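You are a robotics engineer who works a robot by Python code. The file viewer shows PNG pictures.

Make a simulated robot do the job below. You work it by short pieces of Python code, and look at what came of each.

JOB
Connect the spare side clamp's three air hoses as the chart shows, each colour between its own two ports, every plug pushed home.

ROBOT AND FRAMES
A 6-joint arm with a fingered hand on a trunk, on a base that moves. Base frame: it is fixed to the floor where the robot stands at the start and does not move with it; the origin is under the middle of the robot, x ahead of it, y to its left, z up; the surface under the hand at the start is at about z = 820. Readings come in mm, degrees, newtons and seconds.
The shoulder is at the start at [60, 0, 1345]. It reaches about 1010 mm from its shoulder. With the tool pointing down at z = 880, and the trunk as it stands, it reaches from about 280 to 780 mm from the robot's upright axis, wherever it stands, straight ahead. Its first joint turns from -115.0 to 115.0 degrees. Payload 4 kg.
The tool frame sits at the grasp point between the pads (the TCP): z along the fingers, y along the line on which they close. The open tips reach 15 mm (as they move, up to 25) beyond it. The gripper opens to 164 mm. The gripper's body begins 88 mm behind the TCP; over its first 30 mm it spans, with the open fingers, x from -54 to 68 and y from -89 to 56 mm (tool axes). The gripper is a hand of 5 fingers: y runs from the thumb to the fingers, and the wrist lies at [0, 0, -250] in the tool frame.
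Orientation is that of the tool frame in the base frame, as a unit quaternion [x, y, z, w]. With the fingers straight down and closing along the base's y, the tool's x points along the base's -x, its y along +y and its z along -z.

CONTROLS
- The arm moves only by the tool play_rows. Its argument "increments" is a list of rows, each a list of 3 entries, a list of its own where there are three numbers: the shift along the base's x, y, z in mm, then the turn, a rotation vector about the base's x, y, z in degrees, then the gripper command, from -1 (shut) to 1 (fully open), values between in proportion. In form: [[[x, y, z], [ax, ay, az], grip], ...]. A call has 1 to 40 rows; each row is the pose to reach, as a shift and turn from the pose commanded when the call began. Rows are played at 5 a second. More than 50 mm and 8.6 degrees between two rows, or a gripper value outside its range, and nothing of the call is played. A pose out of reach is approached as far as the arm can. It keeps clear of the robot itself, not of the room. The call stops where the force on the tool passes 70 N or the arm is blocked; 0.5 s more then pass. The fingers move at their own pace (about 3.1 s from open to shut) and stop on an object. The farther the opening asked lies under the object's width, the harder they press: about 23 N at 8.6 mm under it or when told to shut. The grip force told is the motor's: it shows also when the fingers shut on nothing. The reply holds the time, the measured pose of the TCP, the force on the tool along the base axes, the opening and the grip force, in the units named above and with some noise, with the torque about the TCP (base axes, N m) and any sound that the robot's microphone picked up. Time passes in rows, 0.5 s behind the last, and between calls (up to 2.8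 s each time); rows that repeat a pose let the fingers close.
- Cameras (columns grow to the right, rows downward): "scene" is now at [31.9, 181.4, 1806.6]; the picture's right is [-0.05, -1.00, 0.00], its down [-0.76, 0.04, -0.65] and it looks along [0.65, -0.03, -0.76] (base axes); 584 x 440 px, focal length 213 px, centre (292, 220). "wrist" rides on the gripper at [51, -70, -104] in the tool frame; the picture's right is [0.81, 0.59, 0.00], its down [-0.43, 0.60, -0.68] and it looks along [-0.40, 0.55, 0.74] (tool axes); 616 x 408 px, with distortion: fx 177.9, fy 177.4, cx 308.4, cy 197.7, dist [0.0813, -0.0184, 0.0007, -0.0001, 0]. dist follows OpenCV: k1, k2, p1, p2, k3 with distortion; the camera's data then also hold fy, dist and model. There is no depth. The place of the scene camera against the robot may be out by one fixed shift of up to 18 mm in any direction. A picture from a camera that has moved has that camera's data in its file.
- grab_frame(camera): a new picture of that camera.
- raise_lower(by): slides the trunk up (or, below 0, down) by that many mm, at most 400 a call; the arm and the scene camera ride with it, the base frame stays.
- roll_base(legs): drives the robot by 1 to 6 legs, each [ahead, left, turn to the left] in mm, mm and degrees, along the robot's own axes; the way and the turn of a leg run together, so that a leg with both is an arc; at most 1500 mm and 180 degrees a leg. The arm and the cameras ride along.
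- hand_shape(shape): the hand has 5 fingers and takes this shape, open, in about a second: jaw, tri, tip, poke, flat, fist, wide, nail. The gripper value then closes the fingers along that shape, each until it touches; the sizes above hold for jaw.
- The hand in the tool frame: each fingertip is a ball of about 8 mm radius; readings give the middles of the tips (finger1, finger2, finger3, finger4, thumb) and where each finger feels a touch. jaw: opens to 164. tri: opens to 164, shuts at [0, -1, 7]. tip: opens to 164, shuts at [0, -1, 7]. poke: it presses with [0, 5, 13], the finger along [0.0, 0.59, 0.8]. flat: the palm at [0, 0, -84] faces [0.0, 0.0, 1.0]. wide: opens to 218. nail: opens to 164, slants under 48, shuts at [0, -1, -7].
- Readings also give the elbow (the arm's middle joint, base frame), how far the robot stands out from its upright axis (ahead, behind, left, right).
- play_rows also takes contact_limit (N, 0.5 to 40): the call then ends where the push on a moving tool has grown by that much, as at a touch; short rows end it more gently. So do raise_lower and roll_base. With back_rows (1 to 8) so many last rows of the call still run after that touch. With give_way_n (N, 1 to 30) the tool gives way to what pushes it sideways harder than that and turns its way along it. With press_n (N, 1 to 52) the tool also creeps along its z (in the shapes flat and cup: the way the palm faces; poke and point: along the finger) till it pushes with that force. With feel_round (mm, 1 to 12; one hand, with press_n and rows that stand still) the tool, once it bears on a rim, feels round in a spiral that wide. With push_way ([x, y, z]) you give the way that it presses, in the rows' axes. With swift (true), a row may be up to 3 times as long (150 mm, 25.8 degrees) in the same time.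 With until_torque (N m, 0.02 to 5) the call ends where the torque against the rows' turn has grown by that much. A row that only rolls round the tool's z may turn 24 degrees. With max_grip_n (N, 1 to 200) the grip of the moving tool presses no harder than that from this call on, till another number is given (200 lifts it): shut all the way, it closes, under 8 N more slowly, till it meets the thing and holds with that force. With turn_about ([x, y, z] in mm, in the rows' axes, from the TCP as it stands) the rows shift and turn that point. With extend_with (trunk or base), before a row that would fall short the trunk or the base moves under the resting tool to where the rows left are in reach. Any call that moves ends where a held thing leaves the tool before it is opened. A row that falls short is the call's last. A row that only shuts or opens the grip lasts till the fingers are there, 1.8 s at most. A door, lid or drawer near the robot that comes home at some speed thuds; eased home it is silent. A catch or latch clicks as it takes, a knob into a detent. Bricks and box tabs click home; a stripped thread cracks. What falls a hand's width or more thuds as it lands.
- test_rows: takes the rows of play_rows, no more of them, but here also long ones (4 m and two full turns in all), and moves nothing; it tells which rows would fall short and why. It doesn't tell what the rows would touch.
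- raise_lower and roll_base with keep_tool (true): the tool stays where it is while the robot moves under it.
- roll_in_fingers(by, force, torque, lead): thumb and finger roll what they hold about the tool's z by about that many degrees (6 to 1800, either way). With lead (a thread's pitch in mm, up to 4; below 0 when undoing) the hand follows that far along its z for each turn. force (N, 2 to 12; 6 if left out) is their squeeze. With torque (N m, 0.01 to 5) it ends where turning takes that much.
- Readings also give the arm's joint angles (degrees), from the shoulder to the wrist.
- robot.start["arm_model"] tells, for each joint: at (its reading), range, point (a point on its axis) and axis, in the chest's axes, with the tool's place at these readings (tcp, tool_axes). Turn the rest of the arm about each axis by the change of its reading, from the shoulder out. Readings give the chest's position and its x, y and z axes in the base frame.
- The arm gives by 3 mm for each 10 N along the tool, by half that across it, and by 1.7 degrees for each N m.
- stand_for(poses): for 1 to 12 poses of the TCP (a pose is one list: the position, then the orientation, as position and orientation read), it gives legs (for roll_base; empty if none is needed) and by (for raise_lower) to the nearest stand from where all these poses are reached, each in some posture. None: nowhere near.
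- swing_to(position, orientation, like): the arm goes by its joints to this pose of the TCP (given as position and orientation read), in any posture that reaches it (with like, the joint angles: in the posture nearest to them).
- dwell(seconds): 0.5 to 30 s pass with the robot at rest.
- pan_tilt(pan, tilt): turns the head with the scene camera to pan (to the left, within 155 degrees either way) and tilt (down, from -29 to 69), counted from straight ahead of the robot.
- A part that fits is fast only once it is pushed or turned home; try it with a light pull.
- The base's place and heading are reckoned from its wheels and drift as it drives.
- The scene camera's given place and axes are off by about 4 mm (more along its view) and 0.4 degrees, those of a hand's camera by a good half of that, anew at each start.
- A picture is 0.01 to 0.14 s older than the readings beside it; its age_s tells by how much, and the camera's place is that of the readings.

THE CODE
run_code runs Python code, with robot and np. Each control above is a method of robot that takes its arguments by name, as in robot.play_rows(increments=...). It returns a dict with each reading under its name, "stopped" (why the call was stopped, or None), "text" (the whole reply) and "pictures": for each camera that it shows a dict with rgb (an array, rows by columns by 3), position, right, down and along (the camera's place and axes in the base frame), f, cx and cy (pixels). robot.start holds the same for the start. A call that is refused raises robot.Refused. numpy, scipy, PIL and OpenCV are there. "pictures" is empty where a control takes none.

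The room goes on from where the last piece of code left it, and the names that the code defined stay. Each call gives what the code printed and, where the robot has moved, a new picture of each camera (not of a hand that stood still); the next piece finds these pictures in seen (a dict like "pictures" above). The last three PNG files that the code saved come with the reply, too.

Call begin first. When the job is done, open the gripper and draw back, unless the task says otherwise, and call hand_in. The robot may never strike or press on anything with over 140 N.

Request:
begin()

```text
The code runs in /workdir/runs/start0.
time: 0.0
position: [451.7, -219.1, 1138.3]
orientation: [-0.001, 1.0, 0.0, -0.001]
force: [0.9, -1.2, 0.0]
torque: [0.0, -0.03, 0.01]
gripper_width: 164.0
finger_force: 0.0
shape: jaw
fingertips: [[85.2, -28.3, 7.1], [52.5, 72.9, 7.6], [-53.5, 72.8, 6.7], [-84.8, -28.3, 7.3], [0.0, -90.1, 6.8]]
joint angles: [29.3, 19.1, 0.0, 119.6, 0.0, 41.3, -119.3]
elbow: [191.4, -73.7, 1666.8]
trunk travel left (down, up): [-873.0, 117.0]
robot x, y, heading: [2.0, -0.4, 0.1]
stands out: [549.0, 308.0, 308.0, 318.0]
chest position: [1.5, 0.2, 1345.0]
chest axes: [[1.0, 0.0, -0.0011], [0.0, 1.0, -0.0001], [0.0011, 0.0001, 1.0]]
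head pan, tilt: [-2.6, 49.4]
at 0 s; pictures: scene, wrist
```

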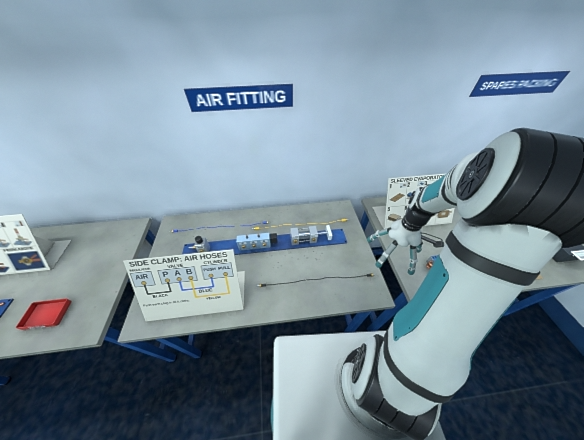

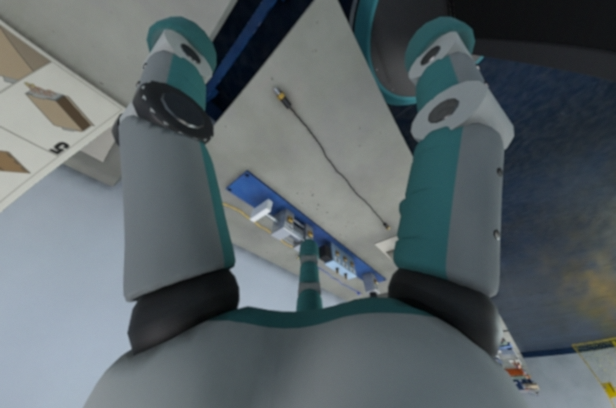

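```python
import numpy as np, cv2, json
from PIL import Image
s=robot.start
for k,v in s.items():
    if k!='pictures': print(k, v)
for c,p in s['pictures'].items():
    print(c,{k:(v if k!='rgb' else v.shape) for k,v in p.items()})
im=Image.fromarray(s['pictures']['scene']['rgb'])
im.crop((110,190,400,340)).resize((1450,750),Image.LANCZOS).save('a.png')
```

```text
stopped None
text time: 0.0
position: [451.7, -219.1, 1138.3]
orientation: [-0.001, 1.0, 0.0, -0.001]
force: [0.9, -1.2, 0.0]
torque: [0.0, -0.03, 0.01]
gripper_width: 164.0
finger_force: 0.0
shape: jaw
fingertips: [[85.2, -28.3, 7.1], [52.5, 72.9, 7.6], [-53.5, 72.8, 6.7], [-84.8, -28.3, 7.3], [0.0, -90.1, 6.8]]
joint angles: [29.3, 19.1, 0.0, 119.6, 0.0, 41.3, -119.3]
elbow: [191.4, -73.7, 1666.8]
trunk travel left (down, up): [-873.0, 117.0]
robot x, y, heading: [2.0, -0.4, 0.1]
stands out: [549.0, 308.0, 308.0, 318.0]
chest position: [1.5, 0.2, 1345.0]
chest axes: [[1.0, 0.0, -0.0011], [0.0, 1.0, -0.0001], [0.0011, 0.0001, 1.0]]
head pan, tilt: [-2.6, 49.4]
time 0.0
position [451.7, -219.1, 1138.3]
orientation [-0.001, 1.0, 0.0, -0.001]
force [0.9, -1.2, 0.0]
torque [0.0, -0.03, 0.01]
gripper_width 164.0
finger_force 0.0
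shape jaw
fingertips [[85.2, -28.3, 7.1], [52.5, 72.9, 7.6], [-53.5, 72.8, 6.7], [-84.8, -28.3, 7.3], [0.0, -90.1, 6.8]]
joint angles [29.3, 19.1, 0.0, 119.6, 0.0, 41.3, -119.3]
elbow [191.4, -73.7, 1666.8]
trunk travel left (down, up) [-873.0, 117.0]
robot x, y, heading [2.0, -0.4, 0.1]
stands out [549.0, 308.0, 308.0, 318.0]
chest position [1.5, 0.2, 1345.0]
chest axes [[1.0, 0.0, -0.0011], [0.0, 1.0, -0.0001], [0.0011, 0.0001, 1.0]]
head pan, tilt [-2.6, 49.4]
arm_model {'at': [29.3, 19.07, 0.0, 119.61, -0.01, 41.32, -119.29], 'range': [[-112.0, 112.0], [-18.0, 155.0], [0.0, 0.0], [2.0, 147.0], [-164.0, 164.0], [-81.0, 81.0], [-172.0, 172.0]], 'point': [[58.7, -0.1, -99.6], [58.6, -0.1, 0.4], [88.6, -17.0, 100.4], [190.8, -74.5, 321.2], [290.9, -130.6, 249.9], [449.4, -219.5, 43.6], [449.5, -219.5, -26.4]], 'axis': [[0.0011, 0.0001, -1.0], [0.4894, 0.8721, 0.0006], [0.0, 0.0, 0.0], [0.4894, 0.8721, 0.0006], [0.5766, -0.3231, -0.7504], [0.4893, 0.8721, 0.0004], [0.001, -0.0001, -1.0]], 'slides': [False, False, False, False, False, False, False], 'tcp': [449.7, -219.5, -206.4], 'tool_axes': [[-1.0, 0.0, -0.001], [0.0, 1.0, -0.0001], [0.001, -0.0001, -1.0]]}
scene {'position': array([  31.9,  181.4, 1806.6]), 'right': array([-4.610e-02, -9.989e-01,  1.000e-04]), 'down': array([-0.7588,  0.035 , -0.6504]), 'along': array([ 0.6497, -0.0301, -0.7596]), 'f': 213.1, 'cx': 292.0, 'cy': 220.0, 'age_s': 0.033, 'rgb': (440, 584, 3)}
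wrist {'position': array([ 400.3, -289. , 1242.6]), 'right': array([-8.088e-01,  5.881e-01,  8.000e-04]), 'down': array([0.4333, 0.5949, 0.6771]), 'along': array([ 0.3977,  0.5479, -0.7359]), 'f': 177.9, 'cx': 308.4, 'cy': 197.7, 'fy': 177.4, 'dist': array([ 0.0813, -0.0184,  0.0007, -0.0001,  0.    ]), 'model': 'radial', 'age_s': 0.018, 'rgb': (408, 616, 3)}
at 0 s; pictures: a.png
```

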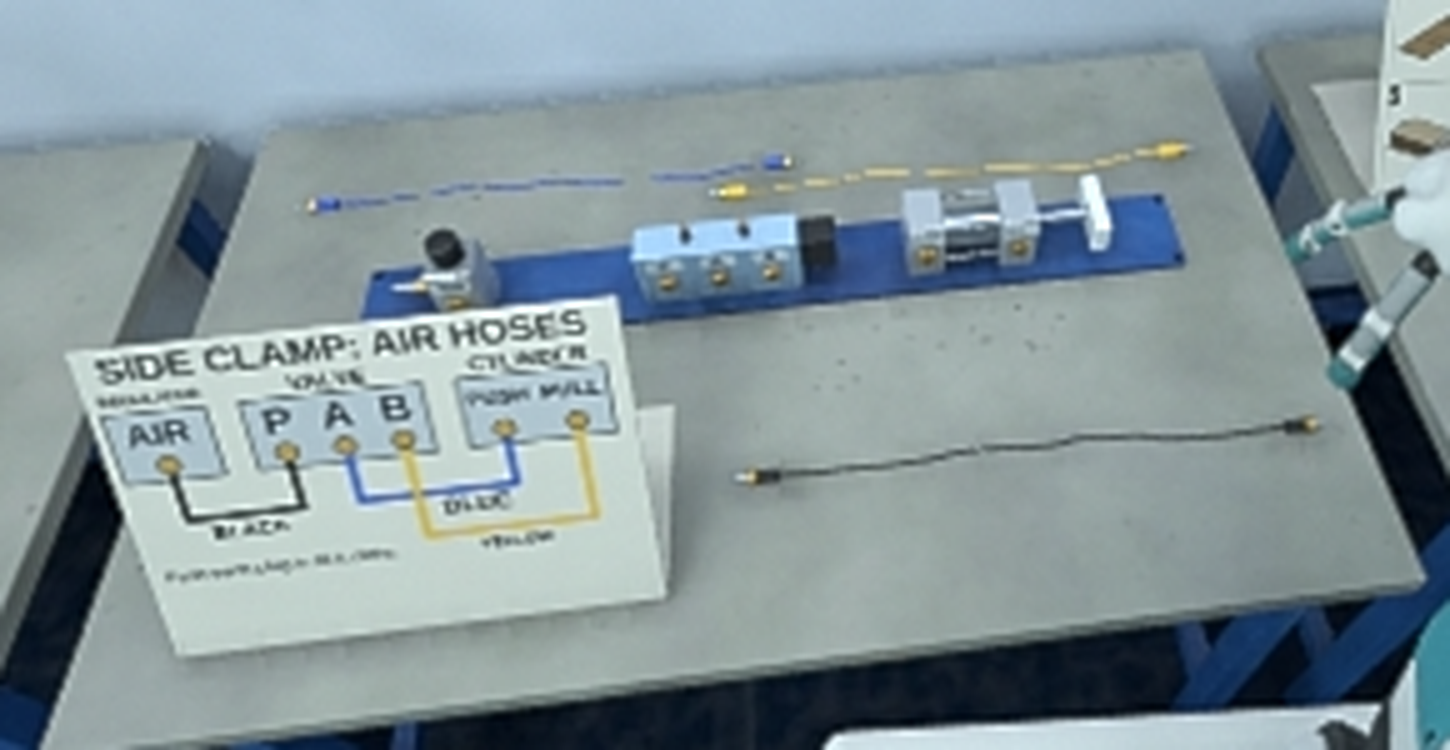

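```python
from scipy.spatial.transform import Rotation as Rot
np.set_printoptions(precision=1,suppress=True,linewidth=160)
def ray(p,u,v):
    if 'dist' in p:
        K=np.array([[p['f'],0,p['cx']],[0,p['fy'],p['cy']],[0,0,1]])
        xy=cv2.undistortPointsIter(np.array([[[u,v]]],float),K,np.array(p['dist'],float),None,None,(3,100,1e-9))[0,0]
    else:
        xy=[(u-p['cx'])/p['f'],(v-p['cy'])/p['f']]
    d=np.array(p['along'])+xy[0]*np.array(p['right'])+xy[1]*np.array(p['down'])
    return np.array(p['position'],float),d/np.linalg.norm(d)
def onz(p,u,v,z=820):
    o,d=ray(p,u,v); return o+d*(z-o[2])/d[2]
def proj(p,X):
    X=np.atleast_2d(np.array(X,float))-p['position']
    c=np.stack([X@p['right'],X@p['down'],X@p['along']],1)
    x=c[:,0]/c[:,2];y=c[:,1]/c[:,2]
    if 'dist' in p:
        k1,k2,p1,p2,k3=p['dist'];r2=x*x+y*y
        a=1+k1*r2+k2*r2**2+k3*r2**3
        x,y=x*a+2*p1*x*y+p2*(r2+2*x*x),y*a+p1*(r2+2*y*y)+2*p2*x*y
    return np.stack([p['cx']+p['f']*x,p['cy']+p.get('fy',p['f'])*y],1)
def tri(obs):
    A=np.zeros((3,3));b=np.zeros(3)
    for p,u,v in obs:
        o,d=ray(p,u,v);M=np.eye(3)-np.outer(d,d);A+=M;b+=M@o
    X=np.linalg.solve(A,b)
    return X,[np.round(proj(p,X)[0]-[u,v],1) for p,u,v in obs]
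def crop(p,box,sc,name):
    im=Image.fromarray(p['rgb']).crop(box)
    im.resize((int(im.width*sc),int(im.height*sc)),Image.BICUBIC).save(name)
P0=s['pictures']['scene']
for n,(u,v,z) in dict(tFL=(45,745,820),tFR=(1422,580,820),tBR=(1200,52,820),tBL=(272,130,820),blk1=(755,477,826),blk2=(1305,425,826),bl1=(320,206,826),bl2=(778,161,826),y1=(730,191,826),y2=(1170,151,826),plBL=(372,272,824),plBR=(1165,197,824),plFR=(1185,265,824),chartL=(180,655,820),chartR=(665,597,820),P=(668,282,850),B=(772,270,850),push=(927,257,850),pull=(1018,246,850),air=(455,303,850)).items():
    print(n,onz(P0,110+u/5,190+v/5,z))
```

```text
tFL [263.3 884.6 820. ]
tFR [ 342.1 -297.4  820. ]
tBR [1028.6 -248.9  820. ]
tBL [944.7 930.3 820. ]
blk1 [464.9 310.2 826. ]
blk2 [ 493.7 -232.4  826. ]
bl1 [816.7 829.7 826. ]
bl2 [860.5 301.7 826. ]
y1 [817.1 356.4 826. ]
y2 [ 854.5 -171.8  826. ]
plBL [722.3 744.8 824. ]
plBR [ 786.3 -152.2  824. ]
plFR [ 690.2 -155.1  824. ]
chartL [329.1 801.2 820. ]
chartR [358.7 386.1 820. ]
P [676.5 410.4 850. ]
B [686.8 300.  850. ]
push [696.1 132.1 850. ]
pull [706.1  31.5 850. ]
air [660.4 631.6 850. ]
at 0 s; pictures: none, as the robot has not moved
```

```python
r=robot.pan_tilt(pan=0,tilt=69)
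print(r['text'])
g=robot.grab_frame(camera='scene')
print(g.keys())
p=g['pictures']['scene'];print({k:v for k,v in p.items() if k!='rgb'})
crop(p,(0,0,584,440),2,'a.png')
```

```text
time: 1.2
position: [451.9, -219.0, 1138.5]
orientation: [-0.001, 1.0, 0.0, -0.001]
force: [-0.1, 0.3, 0.1]
torque: [-0.03, 0.01, -0.02]
gripper_width: 164.0
finger_force: 0.1
shape: jaw
fingertips: [[85.2, -28.3, 7.1], [52.5, 72.9, 7.6], [-53.5, 72.8, 6.7], [-84.8, -28.3, 7.3], [0.0, -90.1, 6.8]]
joint angles: [29.3, 19.1, 0.0, 119.5, -0.1, 41.4, -119.2]
elbow: [191.4, -73.7, 1666.8]
trunk travel left (down, up): [-873.0, 117.0]
robot x, y, heading: [2.0, -0.4, 0.1]
stands out: [549.0, 308.0, 308.0, 318.0]
chest position: [1.5, 0.2, 1345.0]
chest axes: [[1.0, 0.0, -0.0011], [0.0, 1.0, -0.0001], [0.0011, 0.0001, 1.0]]
head pan, tilt: [0.0, 68.8]
dict_keys(['stopped', 'text', 'taken', 'pictures'])
{'position': array([   4.7,  185.6, 1780.5]), 'right': array([-0., -1.,  0.]), 'down': array([-0.9,  0. , -0.4]), 'along': array([ 0.4, -0. , -0.9]), 'f': 213.1, 'cx': 292.0, 'cy': 220.0, 'age_s': 0.034}
at 1 s; pictures: scene, wrist, a.png
```

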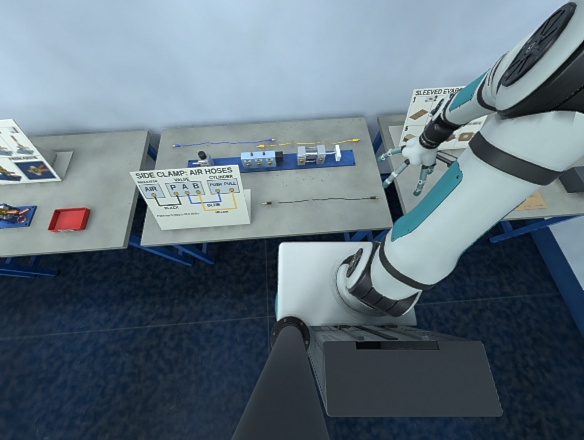

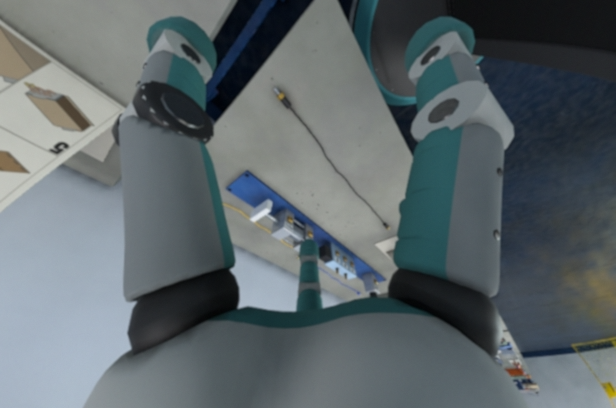

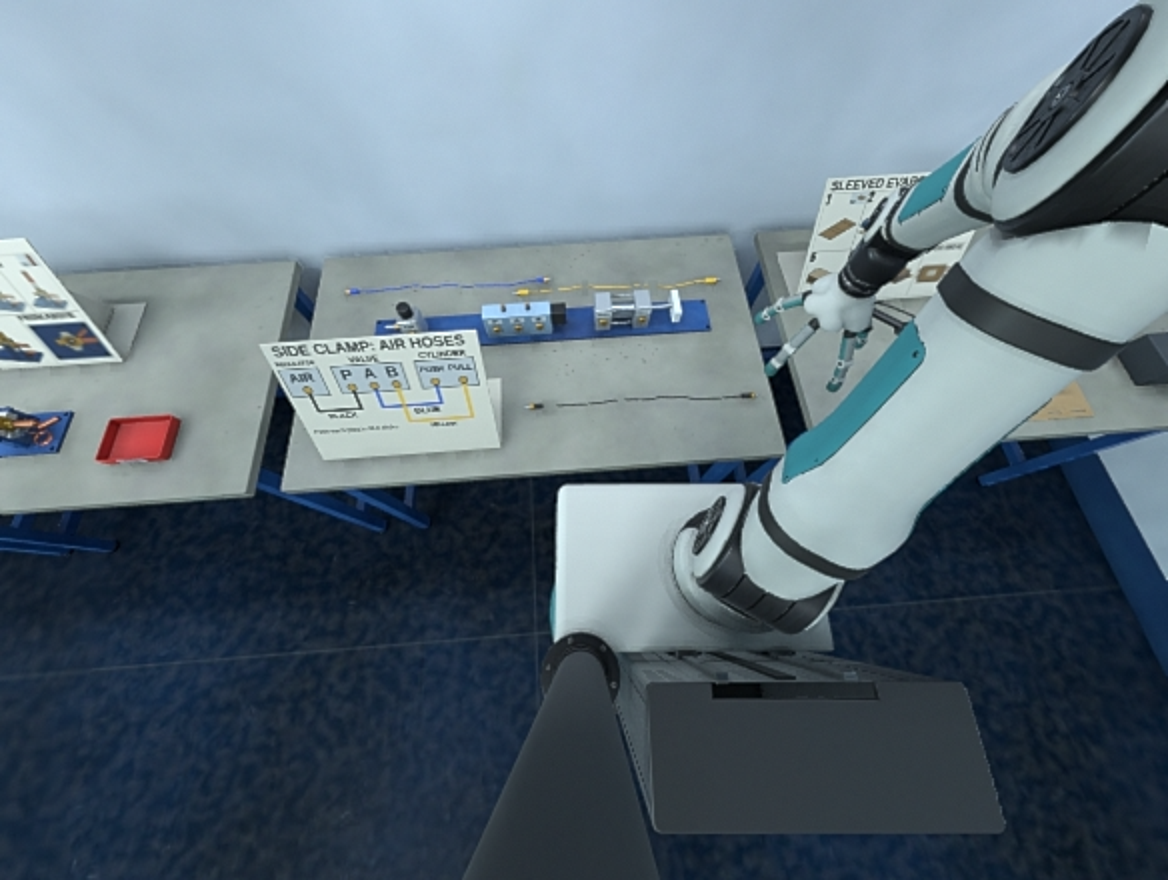

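```python
def show(r,keys=('time','position','orientation','force','torque','gripper_width','finger_force','fingertips','joint angles','robot x, y, heading')):
    skip=('elbow','trunk travel','stands out','chest','head pan','shape')
    print(' | '.join(l for l in r['text'].split('\n') if not l.startswith(skip)), '| STOP:',r['stopped'])
pics=[]
for sh in ['tri','tip','nail']:
    r=robot.hand_shape(shape=sh); print(sh, r['fingertips'],r['gripper_width'])
    for g in [-0.5,-0.8,-1]:
        r=robot.play_rows(increments=[[[0,0,0],[0,0,0],g]]*3)
        print(g,r['gripper_width'],r['fingertips'],r['finger_force'])
        if g==-0.8: pics.append(robot.grab_frame(camera='wrist')['pictures']['wrist']['rgb'])
print(r['text']); print(r['pictures'].keys())
Image.fromarray(np.vstack(pics)).save('a.png')
```

```text
tri [[110.1, -35.3, -7.3], [52.5, 72.9, 7.6], [-53.5, 72.8, 6.7], [-109.9, -35.5, -7.4], [0.0, -90.1, 6.8]] 164.0
-0.5 41.9 [[114.0, -38.1, -10.1], [16.9, 23.0, 7.1], [-16.8, 22.9, 7.7], [-113.1, -37.0, -10.5], [-0.3, -27.9, 6.2]] 0.0
-0.8 16.3 [[111.7, -36.3, -9.7], [9.0, 12.1, 7.4], [-8.1, 12.9, 6.5], [-112.2, -36.0, -9.7], [0.0, -16.5, 6.2]] 0.0
-1 0.0 [[104.5, -34.0, -3.3], [5.7, 2.9, 10.3], [-5.5, 2.5, 9.8], [-103.8, -34.3, -3.0], [-0.1, -5.6, 6.1]] 23.7
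tip [[112.5, -36.0, -10.9], [48.6, 65.4, 10.1], [-47.8, 65.7, 10.1], [-112.2, -36.0, -10.6], [0.1, -85.0, 9.5]] 156.6
-0.5 40.8 [[110.3, -36.1, -8.0], [17.2, 23.4, 6.8], [-16.7, 23.4, 6.4], [-110.5, -36.5, -8.4], [0.3, -27.9, 6.5]] 0.0
-0.8 16.6 [[107.8, -34.9, -7.1], [6.8, 8.9, 4.3], [-8.0, 9.6, 4.0], [-108.2, -34.8, -7.5], [0.1, -10.4, 3.5]] 0.0
-1 0.2 [[100.6, -32.5, -0.7], [5.4, 6.4, 9.3], [-6.5, 6.5, 9.4], [-100.9, -32.7, -1.1], [0.1, -2.3, 5.3]] 22.7
nail [[109.8, -36.5, -8.0], [48.2, 66.2, 10.0], [-48.1, 66.7, 9.8], [-109.8, -36.2, -7.9], [0.2, -84.4, 9.3]] 154.9
-0.5 40.0 [[113.1, -36.5, -11.0], [17.0, 22.8, -6.6], [-17.4, 22.9, -6.1], [-112.6, -36.4, -11.3], [-0.4, -28.4, -6.5]] 0.1
-0.8 16.8 [[111.4, -37.3, -10.8], [10.4, 13.5, -7.6], [-10.8, 13.3, -8.3], [-111.2, -36.8, -10.7], [0.1, -15.5, -7.5]] 0.1
-1 0.0 [[102.8, -32.7, -1.6], [6.2, 4.7, -6.6], [-6.2, 4.8, -6.8], [-103.4, -32.6, -2.7], [0.2, -3.7, -8.7]] 23.1
time: 25.5
position: [451.6, -219.7, 1137.7]
orientation: [-0.001, 1.0, 0.0, -0.001]
force: [0.3, 0.6, -1.2]
mean force: [-0.05, 0.07, 0.08]
torque: [0.03, -0.01, -0.04]
gripper_width: 0.0
finger_force: 23.1
shape: nail
fingertips: [[102.8, -32.7, -1.6], [6.2, 4.7, -6.6], [-6.2, 4.8, -6.8], [-103.4, -32.6, -2.7], [0.2, -3.7, -8.7]]
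joint angles: [29.3, 18.9, 0.0, 119.8, -0.1, 41.4, -119.3]
elbow: [192.1, -73.5, 1665.8]
joints allow a turn about the tool's z of: [290.0, -50.0]
trunk travel left (down, up): [-873.0, 117.0]
robot x, y, heading: [2.0, -0.4, 0.1]
stands out: [567.0, 308.0, 308.0, 315.0]
chest position: [1.5, 0.2, 1345.0]
chest axes: [[1.0, 0.0, -0.001], [0.0, 1.0, -0.0001], [0.001, 0.0001, 1.0]]
head pan, tilt: [0.0, 68.8]
dict_keys([])
at 26 s; pictures: scene, wrist, a.png
```

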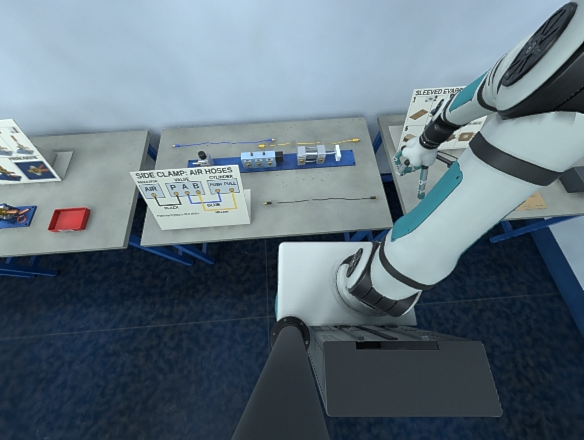

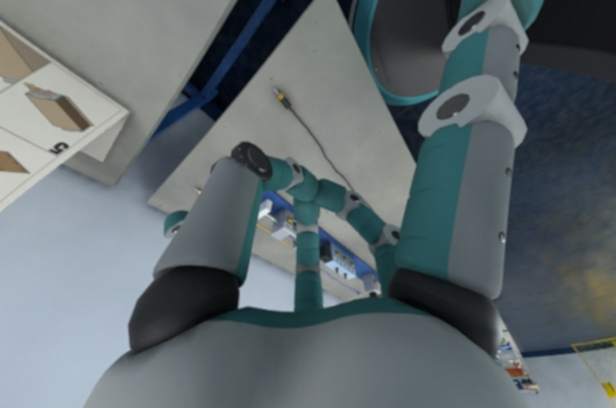

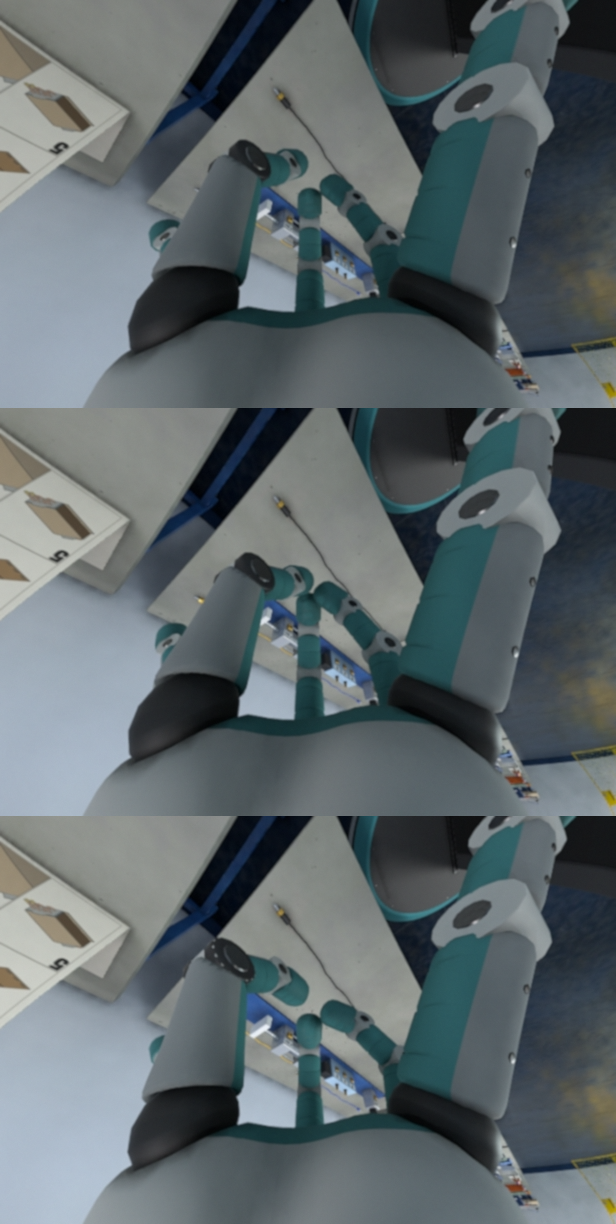

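```python
R0=np.diag([-1.,1,-1])
def Rz(a): return Rot.from_euler('z',a,degrees=True).as_matrix()
def Ry(a): return Rot.from_euler('y',a,degrees=True).as_matrix()
def Rx(a): return Rot.from_euler('x',a,degrees=True).as_matrix()
ST={'r':r,'g':-1}
def upd(r):
    ST['r']=r; return r
def pos(): return np.array(ST['r']['position'],float)
def ori(): return Rot.from_quat(ST['r']['orientation']).as_matrix()
def mkrows(way,g=None,step=30,astep=6):
    p0,Ra=pos(),ori(); rows=[]; pp,Rp=p0,Ra
    g=ST['g'] if g is None else g
    for p,R in way:
        p=np.array(p,float); R=Rp if R is None else R
        rv=Rot.from_matrix(R@Rp.T).as_rotvec()
        n=int(max(1,np.ceil(np.linalg.norm(p-pp)/step),np.ceil(np.degrees(np.linalg.norm(rv))/astep)))
        for i in range(1,n+1):
            Ri=Rot.from_rotvec(rv*i/n).as_matrix()@Rp
            rows.append([list(map(float,pp+(p-pp)*i/n-p0)),list(map(float,np.degrees(Rot.from_matrix(Ri@Ra.T).as_rotvec()))),float(g)])
        pp,Rp=p,R
    return rows
def goto(p,R=None,g=None,step=30,astep=6,quiet=False,**kw):
    R=ori() if R is None else R
    if g is not None: ST['g']=g
    while True:
        rows=mkrows([(p,R)],None,step,astep)
        last=len(rows)<=40
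        r=upd(robot.play_rows(increments=rows[:40],**kw))
        if last or r['stopped']: break
    if not quiet or r['stopped']: show(r)
    return r
def test(p,R):
    t=robot.test_rows(increments=mkrows([(p,R)],None,150,25)); print(t['text'])
def grip(g,n=3,**kw):
    ST['g']=g
    r=upd(robot.play_rows(increments=[[[0,0,0],[0,0,0],g]]*n,**kw)); return r
def shape(sh):
    ST['g']=1; return upd(robot.hand_shape(shape=sh))
def snap(c='wrist'):
    return robot.grab_frame(camera=c)['pictures'][c]
shape('wide')
upd(robot.pan_tilt(pan=0,tilt=55))
Rv=Ry(-20)@Rz(-54)@R0
print(Rv@np.array([-.4,.55,.74]))
test([600,60,1000],Rv)
goto([560,60,1050],Rv,contact_limit=None) if False else goto([560,60,1050],Rv)
W1=snap();crop(W1,(0,0,616,408),2,'a.png')
```

```text
[ 0.9 -0.  -0.5]
every row is in reach
fingertips at the last pose, as now bent (base frame): [[506.0, 129.0, 978.0], [630.0, 172.0, 1023.0], [707.0, 61.0, 1051.0], [629.0, -52.0, 1023.0], [506.0, -8.0, 980.0]]
time: 30.9 | position: [558.9, 60.2, 1050.0] | orientation: [0.448, 0.877, 0.08, 0.154] | force: [0.2, 0.3, 0.7] | torque: [0.04, -0.03, 0.02] | gripper_width: 217.6 | finger_force: 0.1 | fingertips: [[113.6, -36.4, -11.7], [68.7, 95.3, -11.1], [-68.6, 95.8, -11.2], [-112.1, -37.0, -11.5], [-0.7, -117.6, -13.2]] | joint angles: [-8.1, 29.4, 0.0, 125.0, -24.7, 6.2, -3.8] | joints allow a turn about the tool's z of: [180.0, -180.0] | robot x, y, heading: [2.0, -0.4, 0.1] | STOP: None
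at 31 s; pictures: scene, wrist, a.png
```

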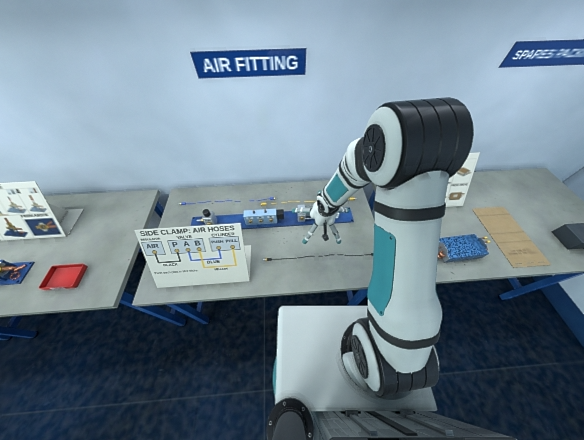

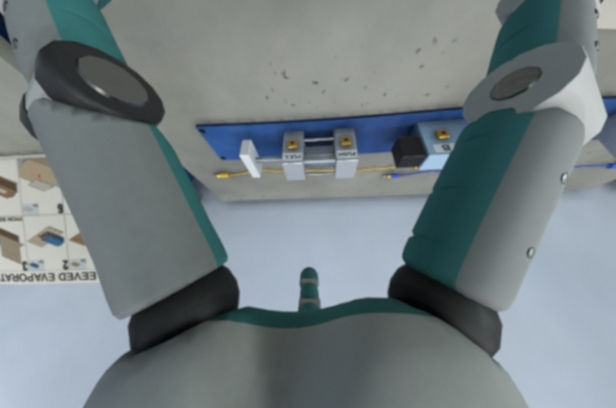

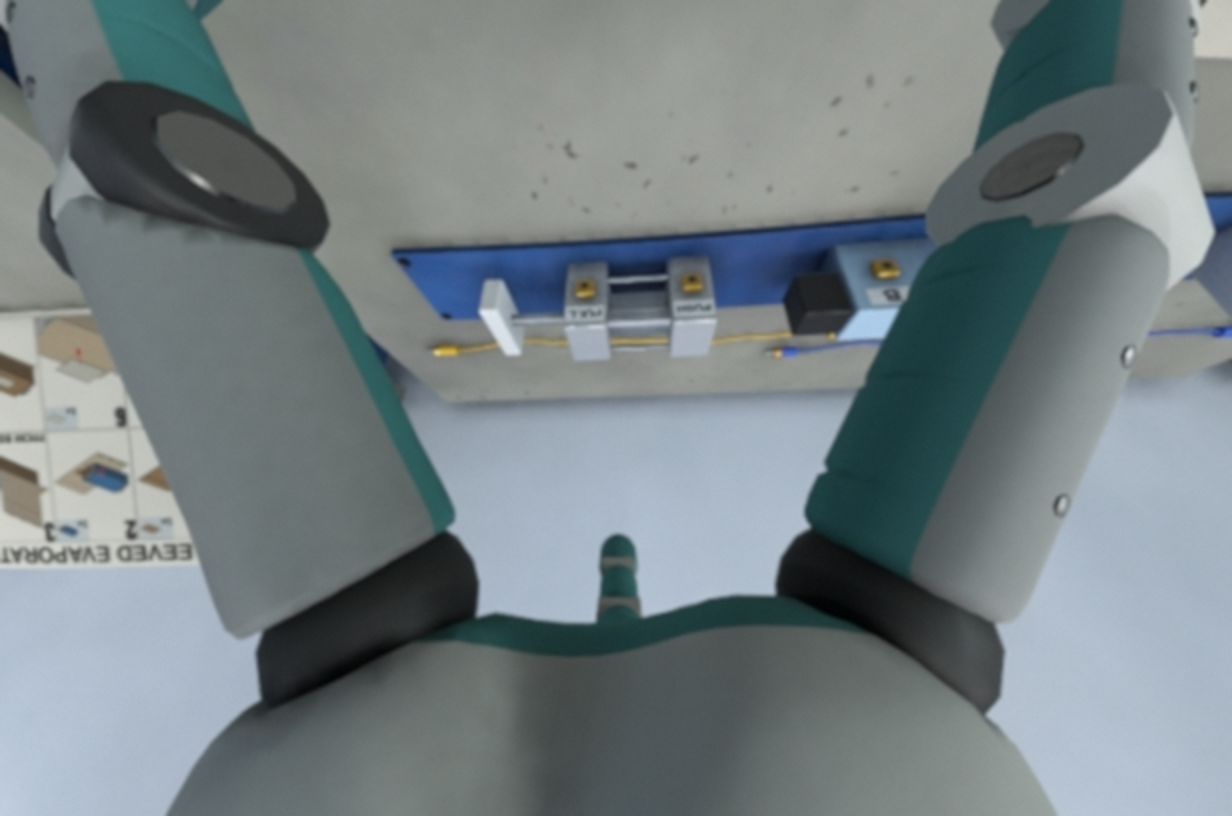

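```python
def upright(p,box=None,sc=3,name='a.png',grid=True):
    # crop, with pixel ticks of the original picture
    from PIL import ImageDraw
    box=box or (0,0,p['rgb'].shape[1],p['rgb'].shape[0])
    im=Image.fromarray(p['rgb']).crop(box); im=im.resize((int(im.width*sc),int(im.height*sc)),Image.BICUBIC)
    d=ImageDraw.Draw(im)
    st=10 if sc>=5 else 20 if sc>=3 else 50
    for u in range((box[0]//st+1)*st,box[2],st):
        x=(u-box[0]+.5)*sc; d.line([(x,0),(x,8)],fill='red'); d.text((x+2,8),str(u),fill='red')
    for v in range((box[1]//st+1)*st,box[3],st):
        y=(v-box[1]+.5)*sc; d.line([(0,y),(8,y)],fill='red'); d.text((10,y-5),str(v),fill='red')
    if name: im.save(name)
    return im
Rv=Ry(-15)@Rz(-54)@R0
goto([590,90,950],Rv)
W2=snap();upright(W2,(170,40,450,220),5,'a.png')
upright(W1,(170,80,450,220),5,'b.png')
```

```text
time: 32.5 | position: [590.5, 91.0, 950.5] | orientation: [0.451, 0.883, 0.057, 0.118] | force: [0.3, 0.9, -0.1] | torque: [0.0, -0.03, 0.02] | gripper_width: 217.6 | finger_force: 0.1 | fingertips: [[113.6, -36.4, -11.7], [68.7, 95.3, -11.1], [-68.6, 95.8, -11.2], [-112.1, -37.0, -11.5], [-0.7, -117.6, -13.2]] | joint angles: [-11.0, 47.5, 0.0, 110.8, -24.3, 7.4, -1.2] | joints allow a turn about the tool's z of: [180.0, -170.0] | robot x, y, heading: [2.0, -0.4, 0.1] | STOP: None
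at 33 s; pictures: scene, wrist, a.png, b.png
```

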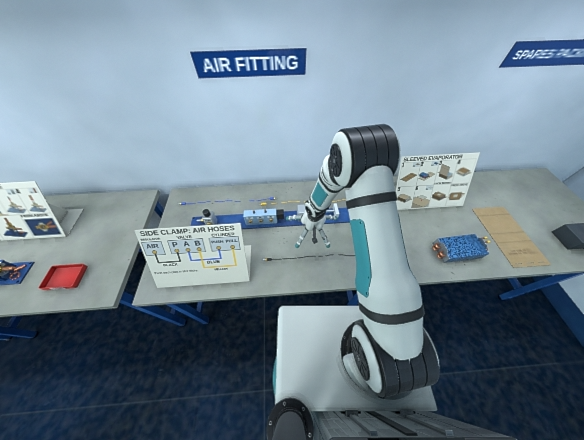

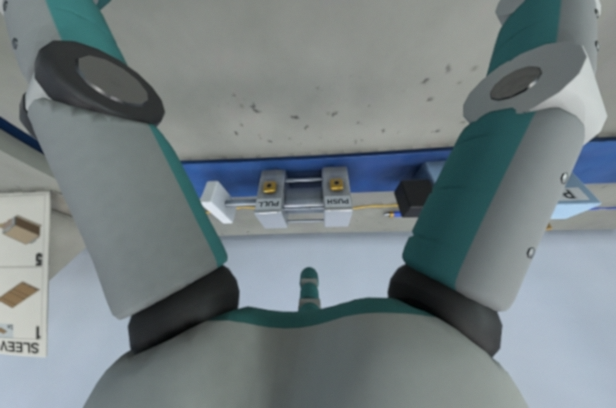

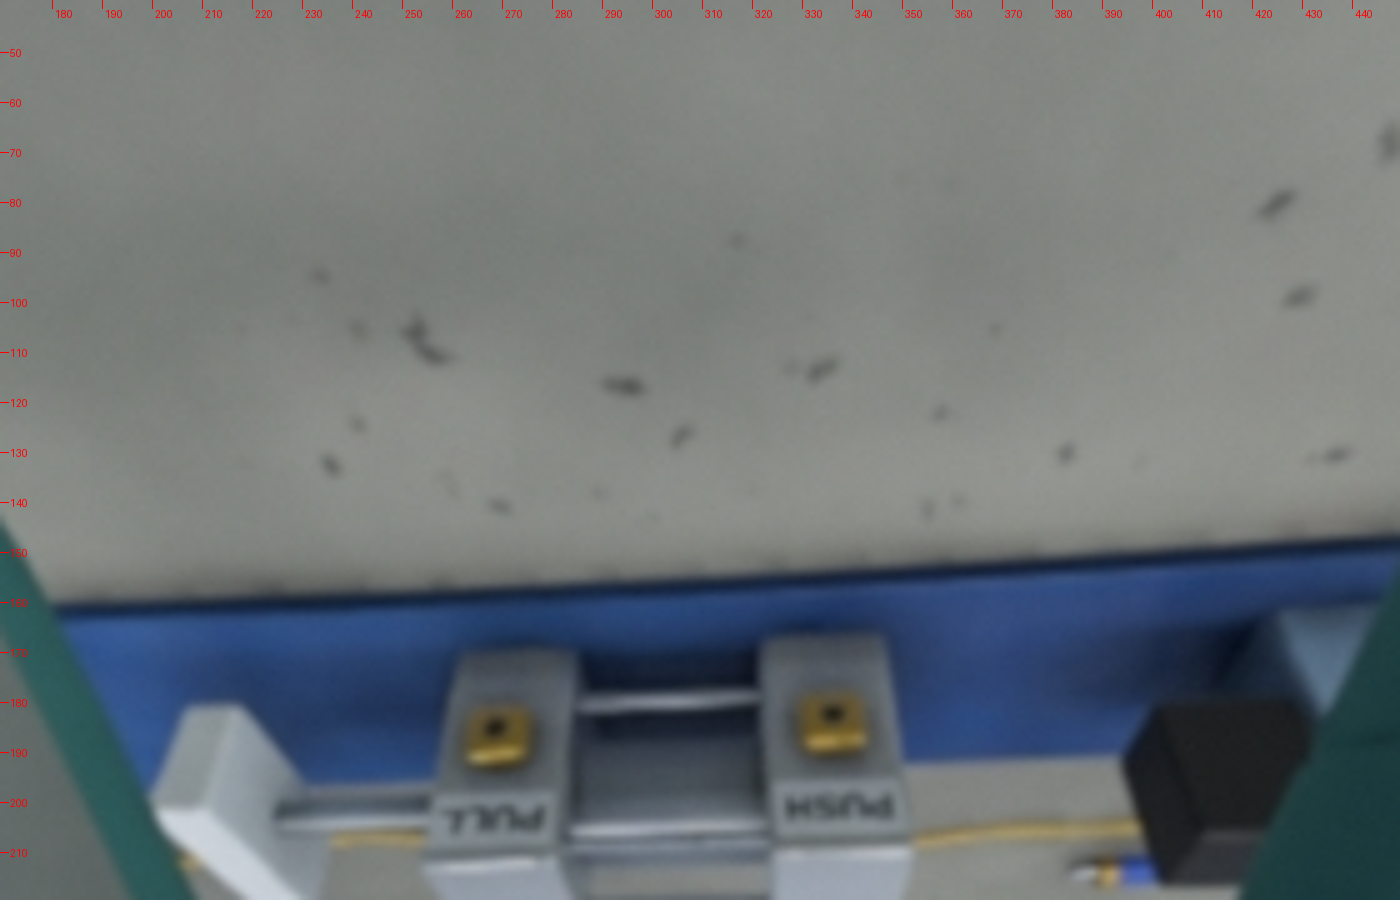

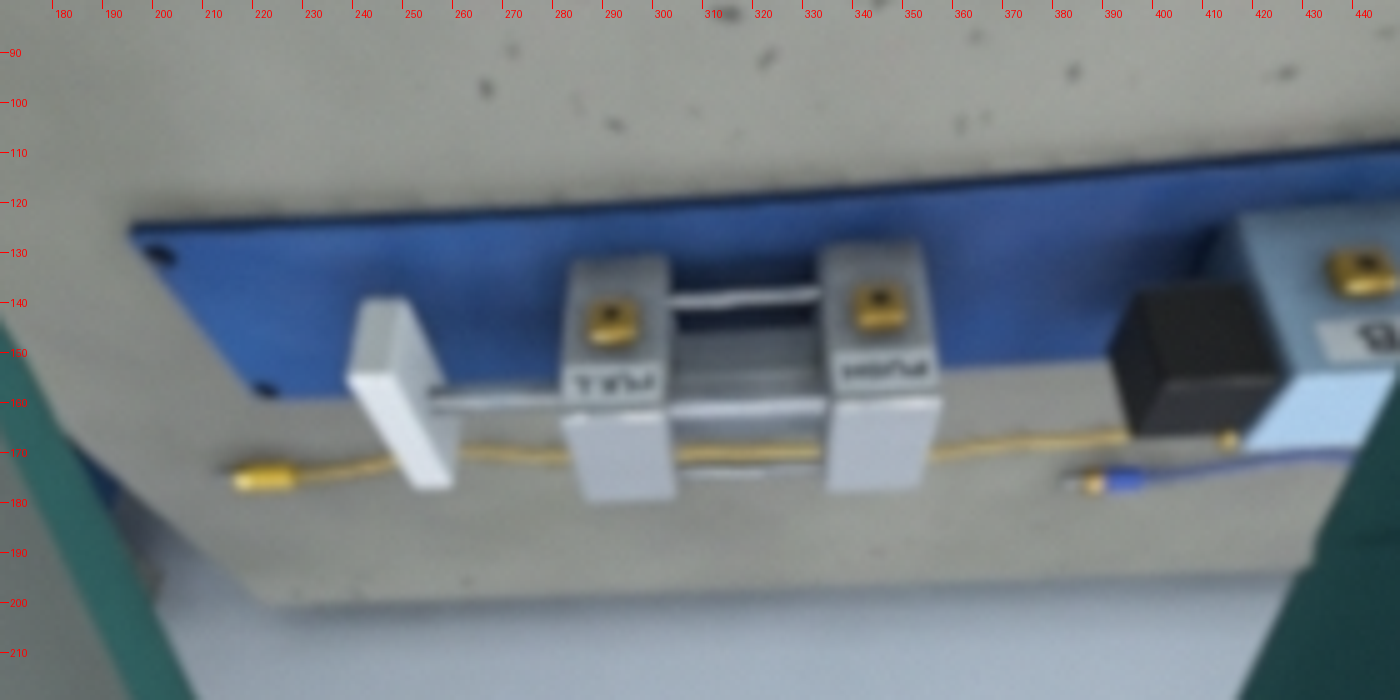

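```python
def px(box,sc,x,y): return (box[0]+x/sc-.5, box[1]+y/sc-.5)
b1=(170,80);b2=(170,40)
for n,a,b in [('pull',(612,312),(496,727)),('push',(880,296),(833,713)),('pull top front L',(562,413),(423,862)),('push top front R',(942,397),(912,845)),('pull bot',(570,258),(458,652)),('spot',(615,125),(500,506)),('spot2',(1073,72),(1066,453)),('spot3',(487,88),(330,465)),('pad',(348,375),(153,810))]:
    print(n,*tri([(W1,*px(b1,5,*a)),(W2,*px(b2,5,*b))]))
print(onz(W1,*px(b1,5,585,502),895), onz(W1,*px(b1,5,130,232),824),onz(W1,*px(b1,5,250,400),824))
print(W1['position'],W2['position'])
```

```text
pull [692.5  29.5 871.3] [array([0.1, 0.1]), array([-0.1, -0.1])]
push [685.8 128.7 870.9] [array([0.3, 0.1]), array([-0.4, -0.1])]
pull top front L [700.8  12.5 912.1] [array([0.3, 0.2]), array([-0.3, -0.3])]
push top front R [695.9 148.9 909.3] [array([0.2, 0. ]), array([-0.3, -0.1])]
pull bot [701.9  10.7 833.6] [array([0.2, 0.2]), array([-0.2, -0.2])]
spot [655.5  31.8 818.7] [array([0., 0.]), array([-0., -0.])]
spot2 [639.  189.5 818.1] [array([ 0.4, -0.1]), array([-0.5,  0.1])]
spot3 [639.1 -10.1 823.1] [array([-0. , -0.1]), array([0.1, 0.1])]
pad [702.5 -67.5 893.8] [array([0.3, 0.3]), array([-0.4, -0.4])]
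[785.3   9.9 895. ] [ 700.4 -162.5  824. ] [ 801.6 -162.   824. ]
[ 442.4   59.9 1117.9] [ 478.4   89.9 1029.6]
at 33 s; pictures: none, as the robot has not moved
```

```python
S1=snap('scene')
Rv=Rz(-86)@R0
goto([520,-100,1000],Rv,quiet=True)
goto([494,-232,920],Rv)
W3=snap();print(proj(W3,[494,-232,827]))
goto([494,-232,870],Rv)
W4=snap();u,v=proj(W4,[494,-232,827])[0];print(u,v)
upright(W4,(int(u)-70,int(v)-60,int(u)+70,int(v)+60),7,'a.png')
u,v=proj(W3,[494,-232,827])[0]
upright(W3,(int(u)-70,int(v)-60,int(u)+70,int(v)+60),7,'b.png')
```

```text
time: 36.8 | position: [493.3, -230.3, 920.9] | orientation: [0.682, 0.732, 0.001, 0.0] | force: [-0.4, -0.1, 0.2] | torque: [0.02, 0.0, 0.0] | gripper_width: 217.6 | finger_force: 0.0 | fingertips: [[113.6, -36.4, -11.7], [68.7, 95.3, -11.1], [-68.6, 95.8, -11.2], [-113.1, -36.0, -11.6], [-0.7, -117.6, -13.2]] | joint angles: [28.1, 52.0, 0.0, 105.8, 0.3, 22.1, -32.4] | joints allow a turn about the tool's z of: [200.0, -140.0] | robot x, y, heading: [2.0, -0.4, 0.1] | STOP: None
[[308.2 136.7]]
time: 37.7 | position: [493.1, -233.2, 870.1] | orientation: [0.682, 0.732, 0.001, -0.001] | force: [0.2, -0.6, 0.3] | torque: [-0.04, -0.01, 0.03] | gripper_width: 217.6 | finger_force: 0.1 | fingertips: [[113.6, -36.4, -11.7], [68.7, 95.3, -11.1], [-68.6, 95.8, -11.2], [-113.1, -36.0, -11.6], [-0.7, -117.6, -13.2]] | joint angles: [28.5, 59.5, 0.0, 101.6, 0.5, 18.9, -32.9] | joints allow a turn about the tool's z of: [200.0, -140.0] | robot x, y, heading: [2.0, -0.4, 0.1] | STOP: None
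311.85888316925 158.36260291029092
at 38 s; pictures: scene, wrist, a.png, b.png
```

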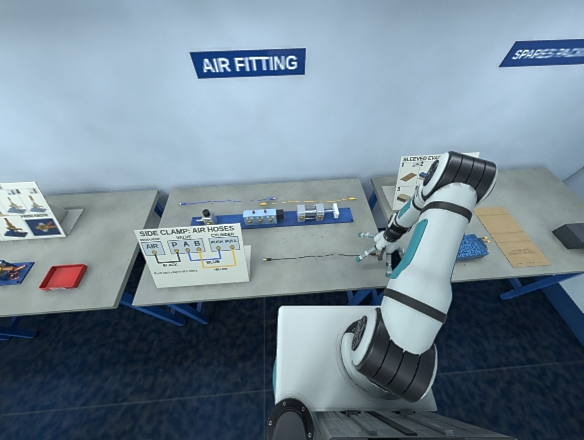

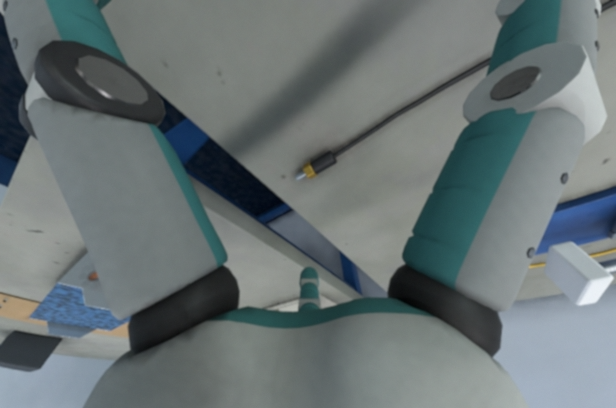

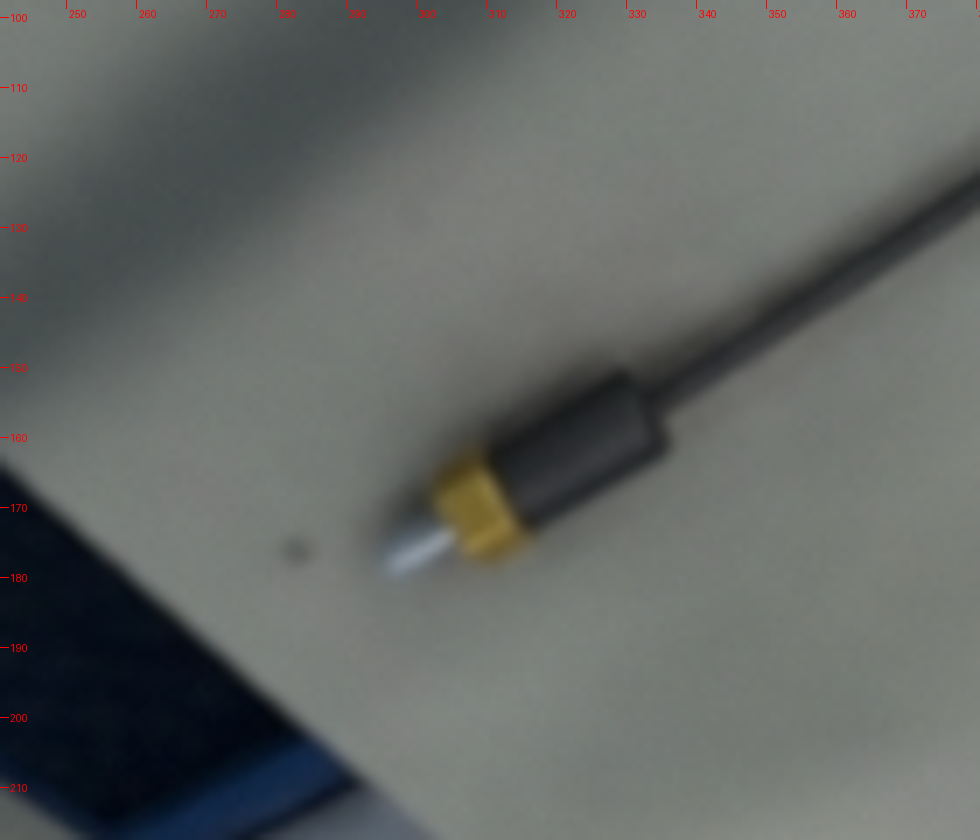

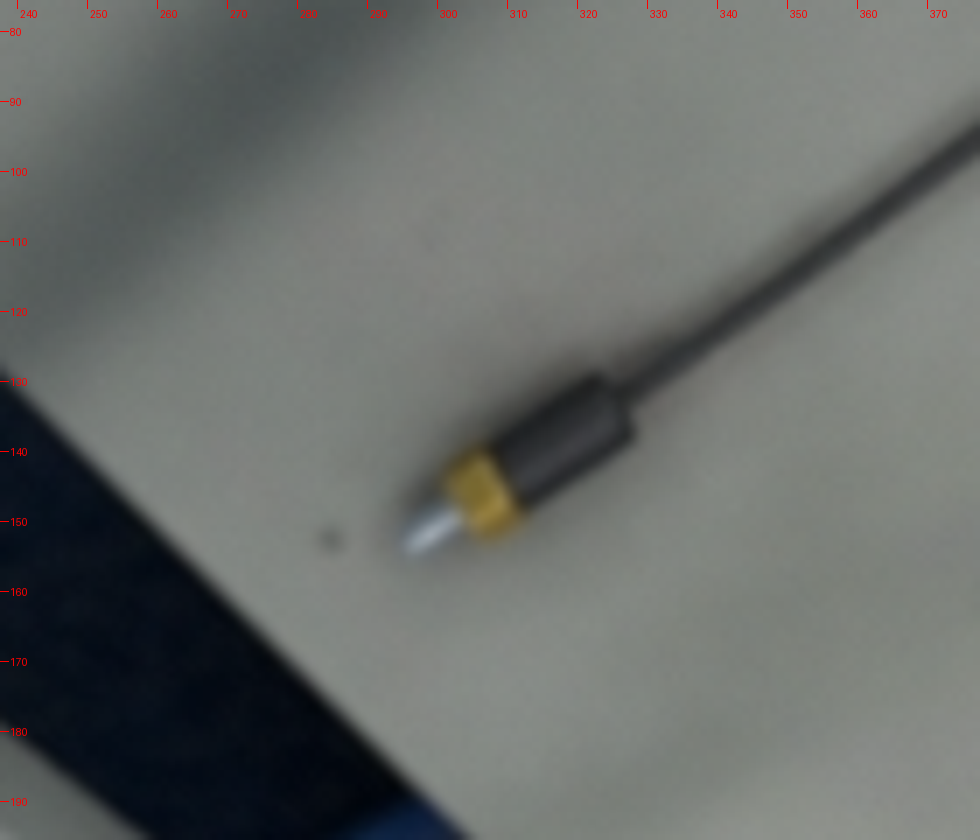

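```python
b4=(241,98);b3=(238,76)
for n,a,b in [('tip',(388,565),(407,548)),('collar',(483,505),(483,494)),('rear',(655,402),(620,400)),('spot',(297,550),(331,540)),('rearTopFar',(668,440),(633,428)),('rearTopNear',(632,392),(603,390))]:
    print(n,*tri([(W4,*px(b4,7,*a)),(W3,*px(b3,7,*b))]), onz(W4,*px(b4,7,*a),826))
Rv=Rz(-54)@R0
goto([520,-232,845],Rv)
W5=snap();u,v=proj(W5,[494,-232,827])[0];print(u,v)
upright(W5,(int(u)-50,int(v)-40,int(u)+50,int(v)+40),10,'a.png')
goto([494,-232,900],Rv)
```

```text
tip [ 500.6 -253.9  834.8] [array([ 0.3, -0. ]), array([-0.2, -0. ])] [ 505.5 -258.2  826. ]
collar [ 499.7 -238.   833.7] [array([ 0.1, -0. ]), array([-0.1,  0. ])] [ 504.  -240.8  826. ]
rear [ 497.6 -211.5  834.7] [array([ 0.1, -0.1]), array([-0.1,  0. ])] [ 502.4 -213.   826. ]
spot [ 495.  -266.3  828.8] [array([0.2, 0. ]), array([-0.1, -0. ])] [ 496.3 -267.9  826. ]
rearTopFar [ 500.4 -211.5  839.6] [array([ 0.4, -0.2]), array([-0.3,  0.1])] [ 508.5 -214.1  826. ]
rearTopNear [ 494.6 -213.1  835.1] [array([ 0.3, -0.1]), array([-0.2,  0.1])] [ 499.5 -214.9  826. ]
time: 39.2 | position: [522.4, -231.1, 845.0] | orientation: [0.455, 0.891, 0.0, 0.001] | force: [-0.5, -0.3, -0.7] | torque: [0.01, 0.0, -0.03] | gripper_width: 217.6 | finger_force: 0.0 | fingertips: [[113.6, -36.4, -11.7], [68.7, 95.3, -11.1], [-68.6, 95.8, -11.2], [-113.1, -36.0, -11.6], [-0.7, -117.6, -13.2]] | joint angles: [26.6, 64.7, 0.0, 94.6, -0.3, 20.5, -62.2] | joints allow a turn about the tool's z of: [230.0, -110.0] | robot x, y, heading: [2.0, -0.4, 0.1] | STOP: None
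308.15949223520727 143.1426080781671
time: 40.3 | position: [492.4, -232.3, 900.8] | orientation: [0.455, 0.891, -0.001, 0.002] | force: [0.4, -0.2, -0.6] | torque: [0.0, -0.02, 0.0] | gripper_width: 217.6 | finger_force: 0.0 | fingertips: [[113.6, -36.4, -11.7], [68.7, 95.3, -11.1], [-68.6, 95.8, -11.2], [-113.1, -36.0, -11.6], [-0.7, -117.6, -13.2]] | joint angles: [28.2, 54.9, 0.0, 104.6, -0.3, 20.3, -63.8] | joints allow a turn about the tool's z of: [230.0, -110.0] | robot x, y, heading: [2.0, -0.4, 0.1] | STOP: None
at 40 s; pictures: scene, wrist, a.png
```

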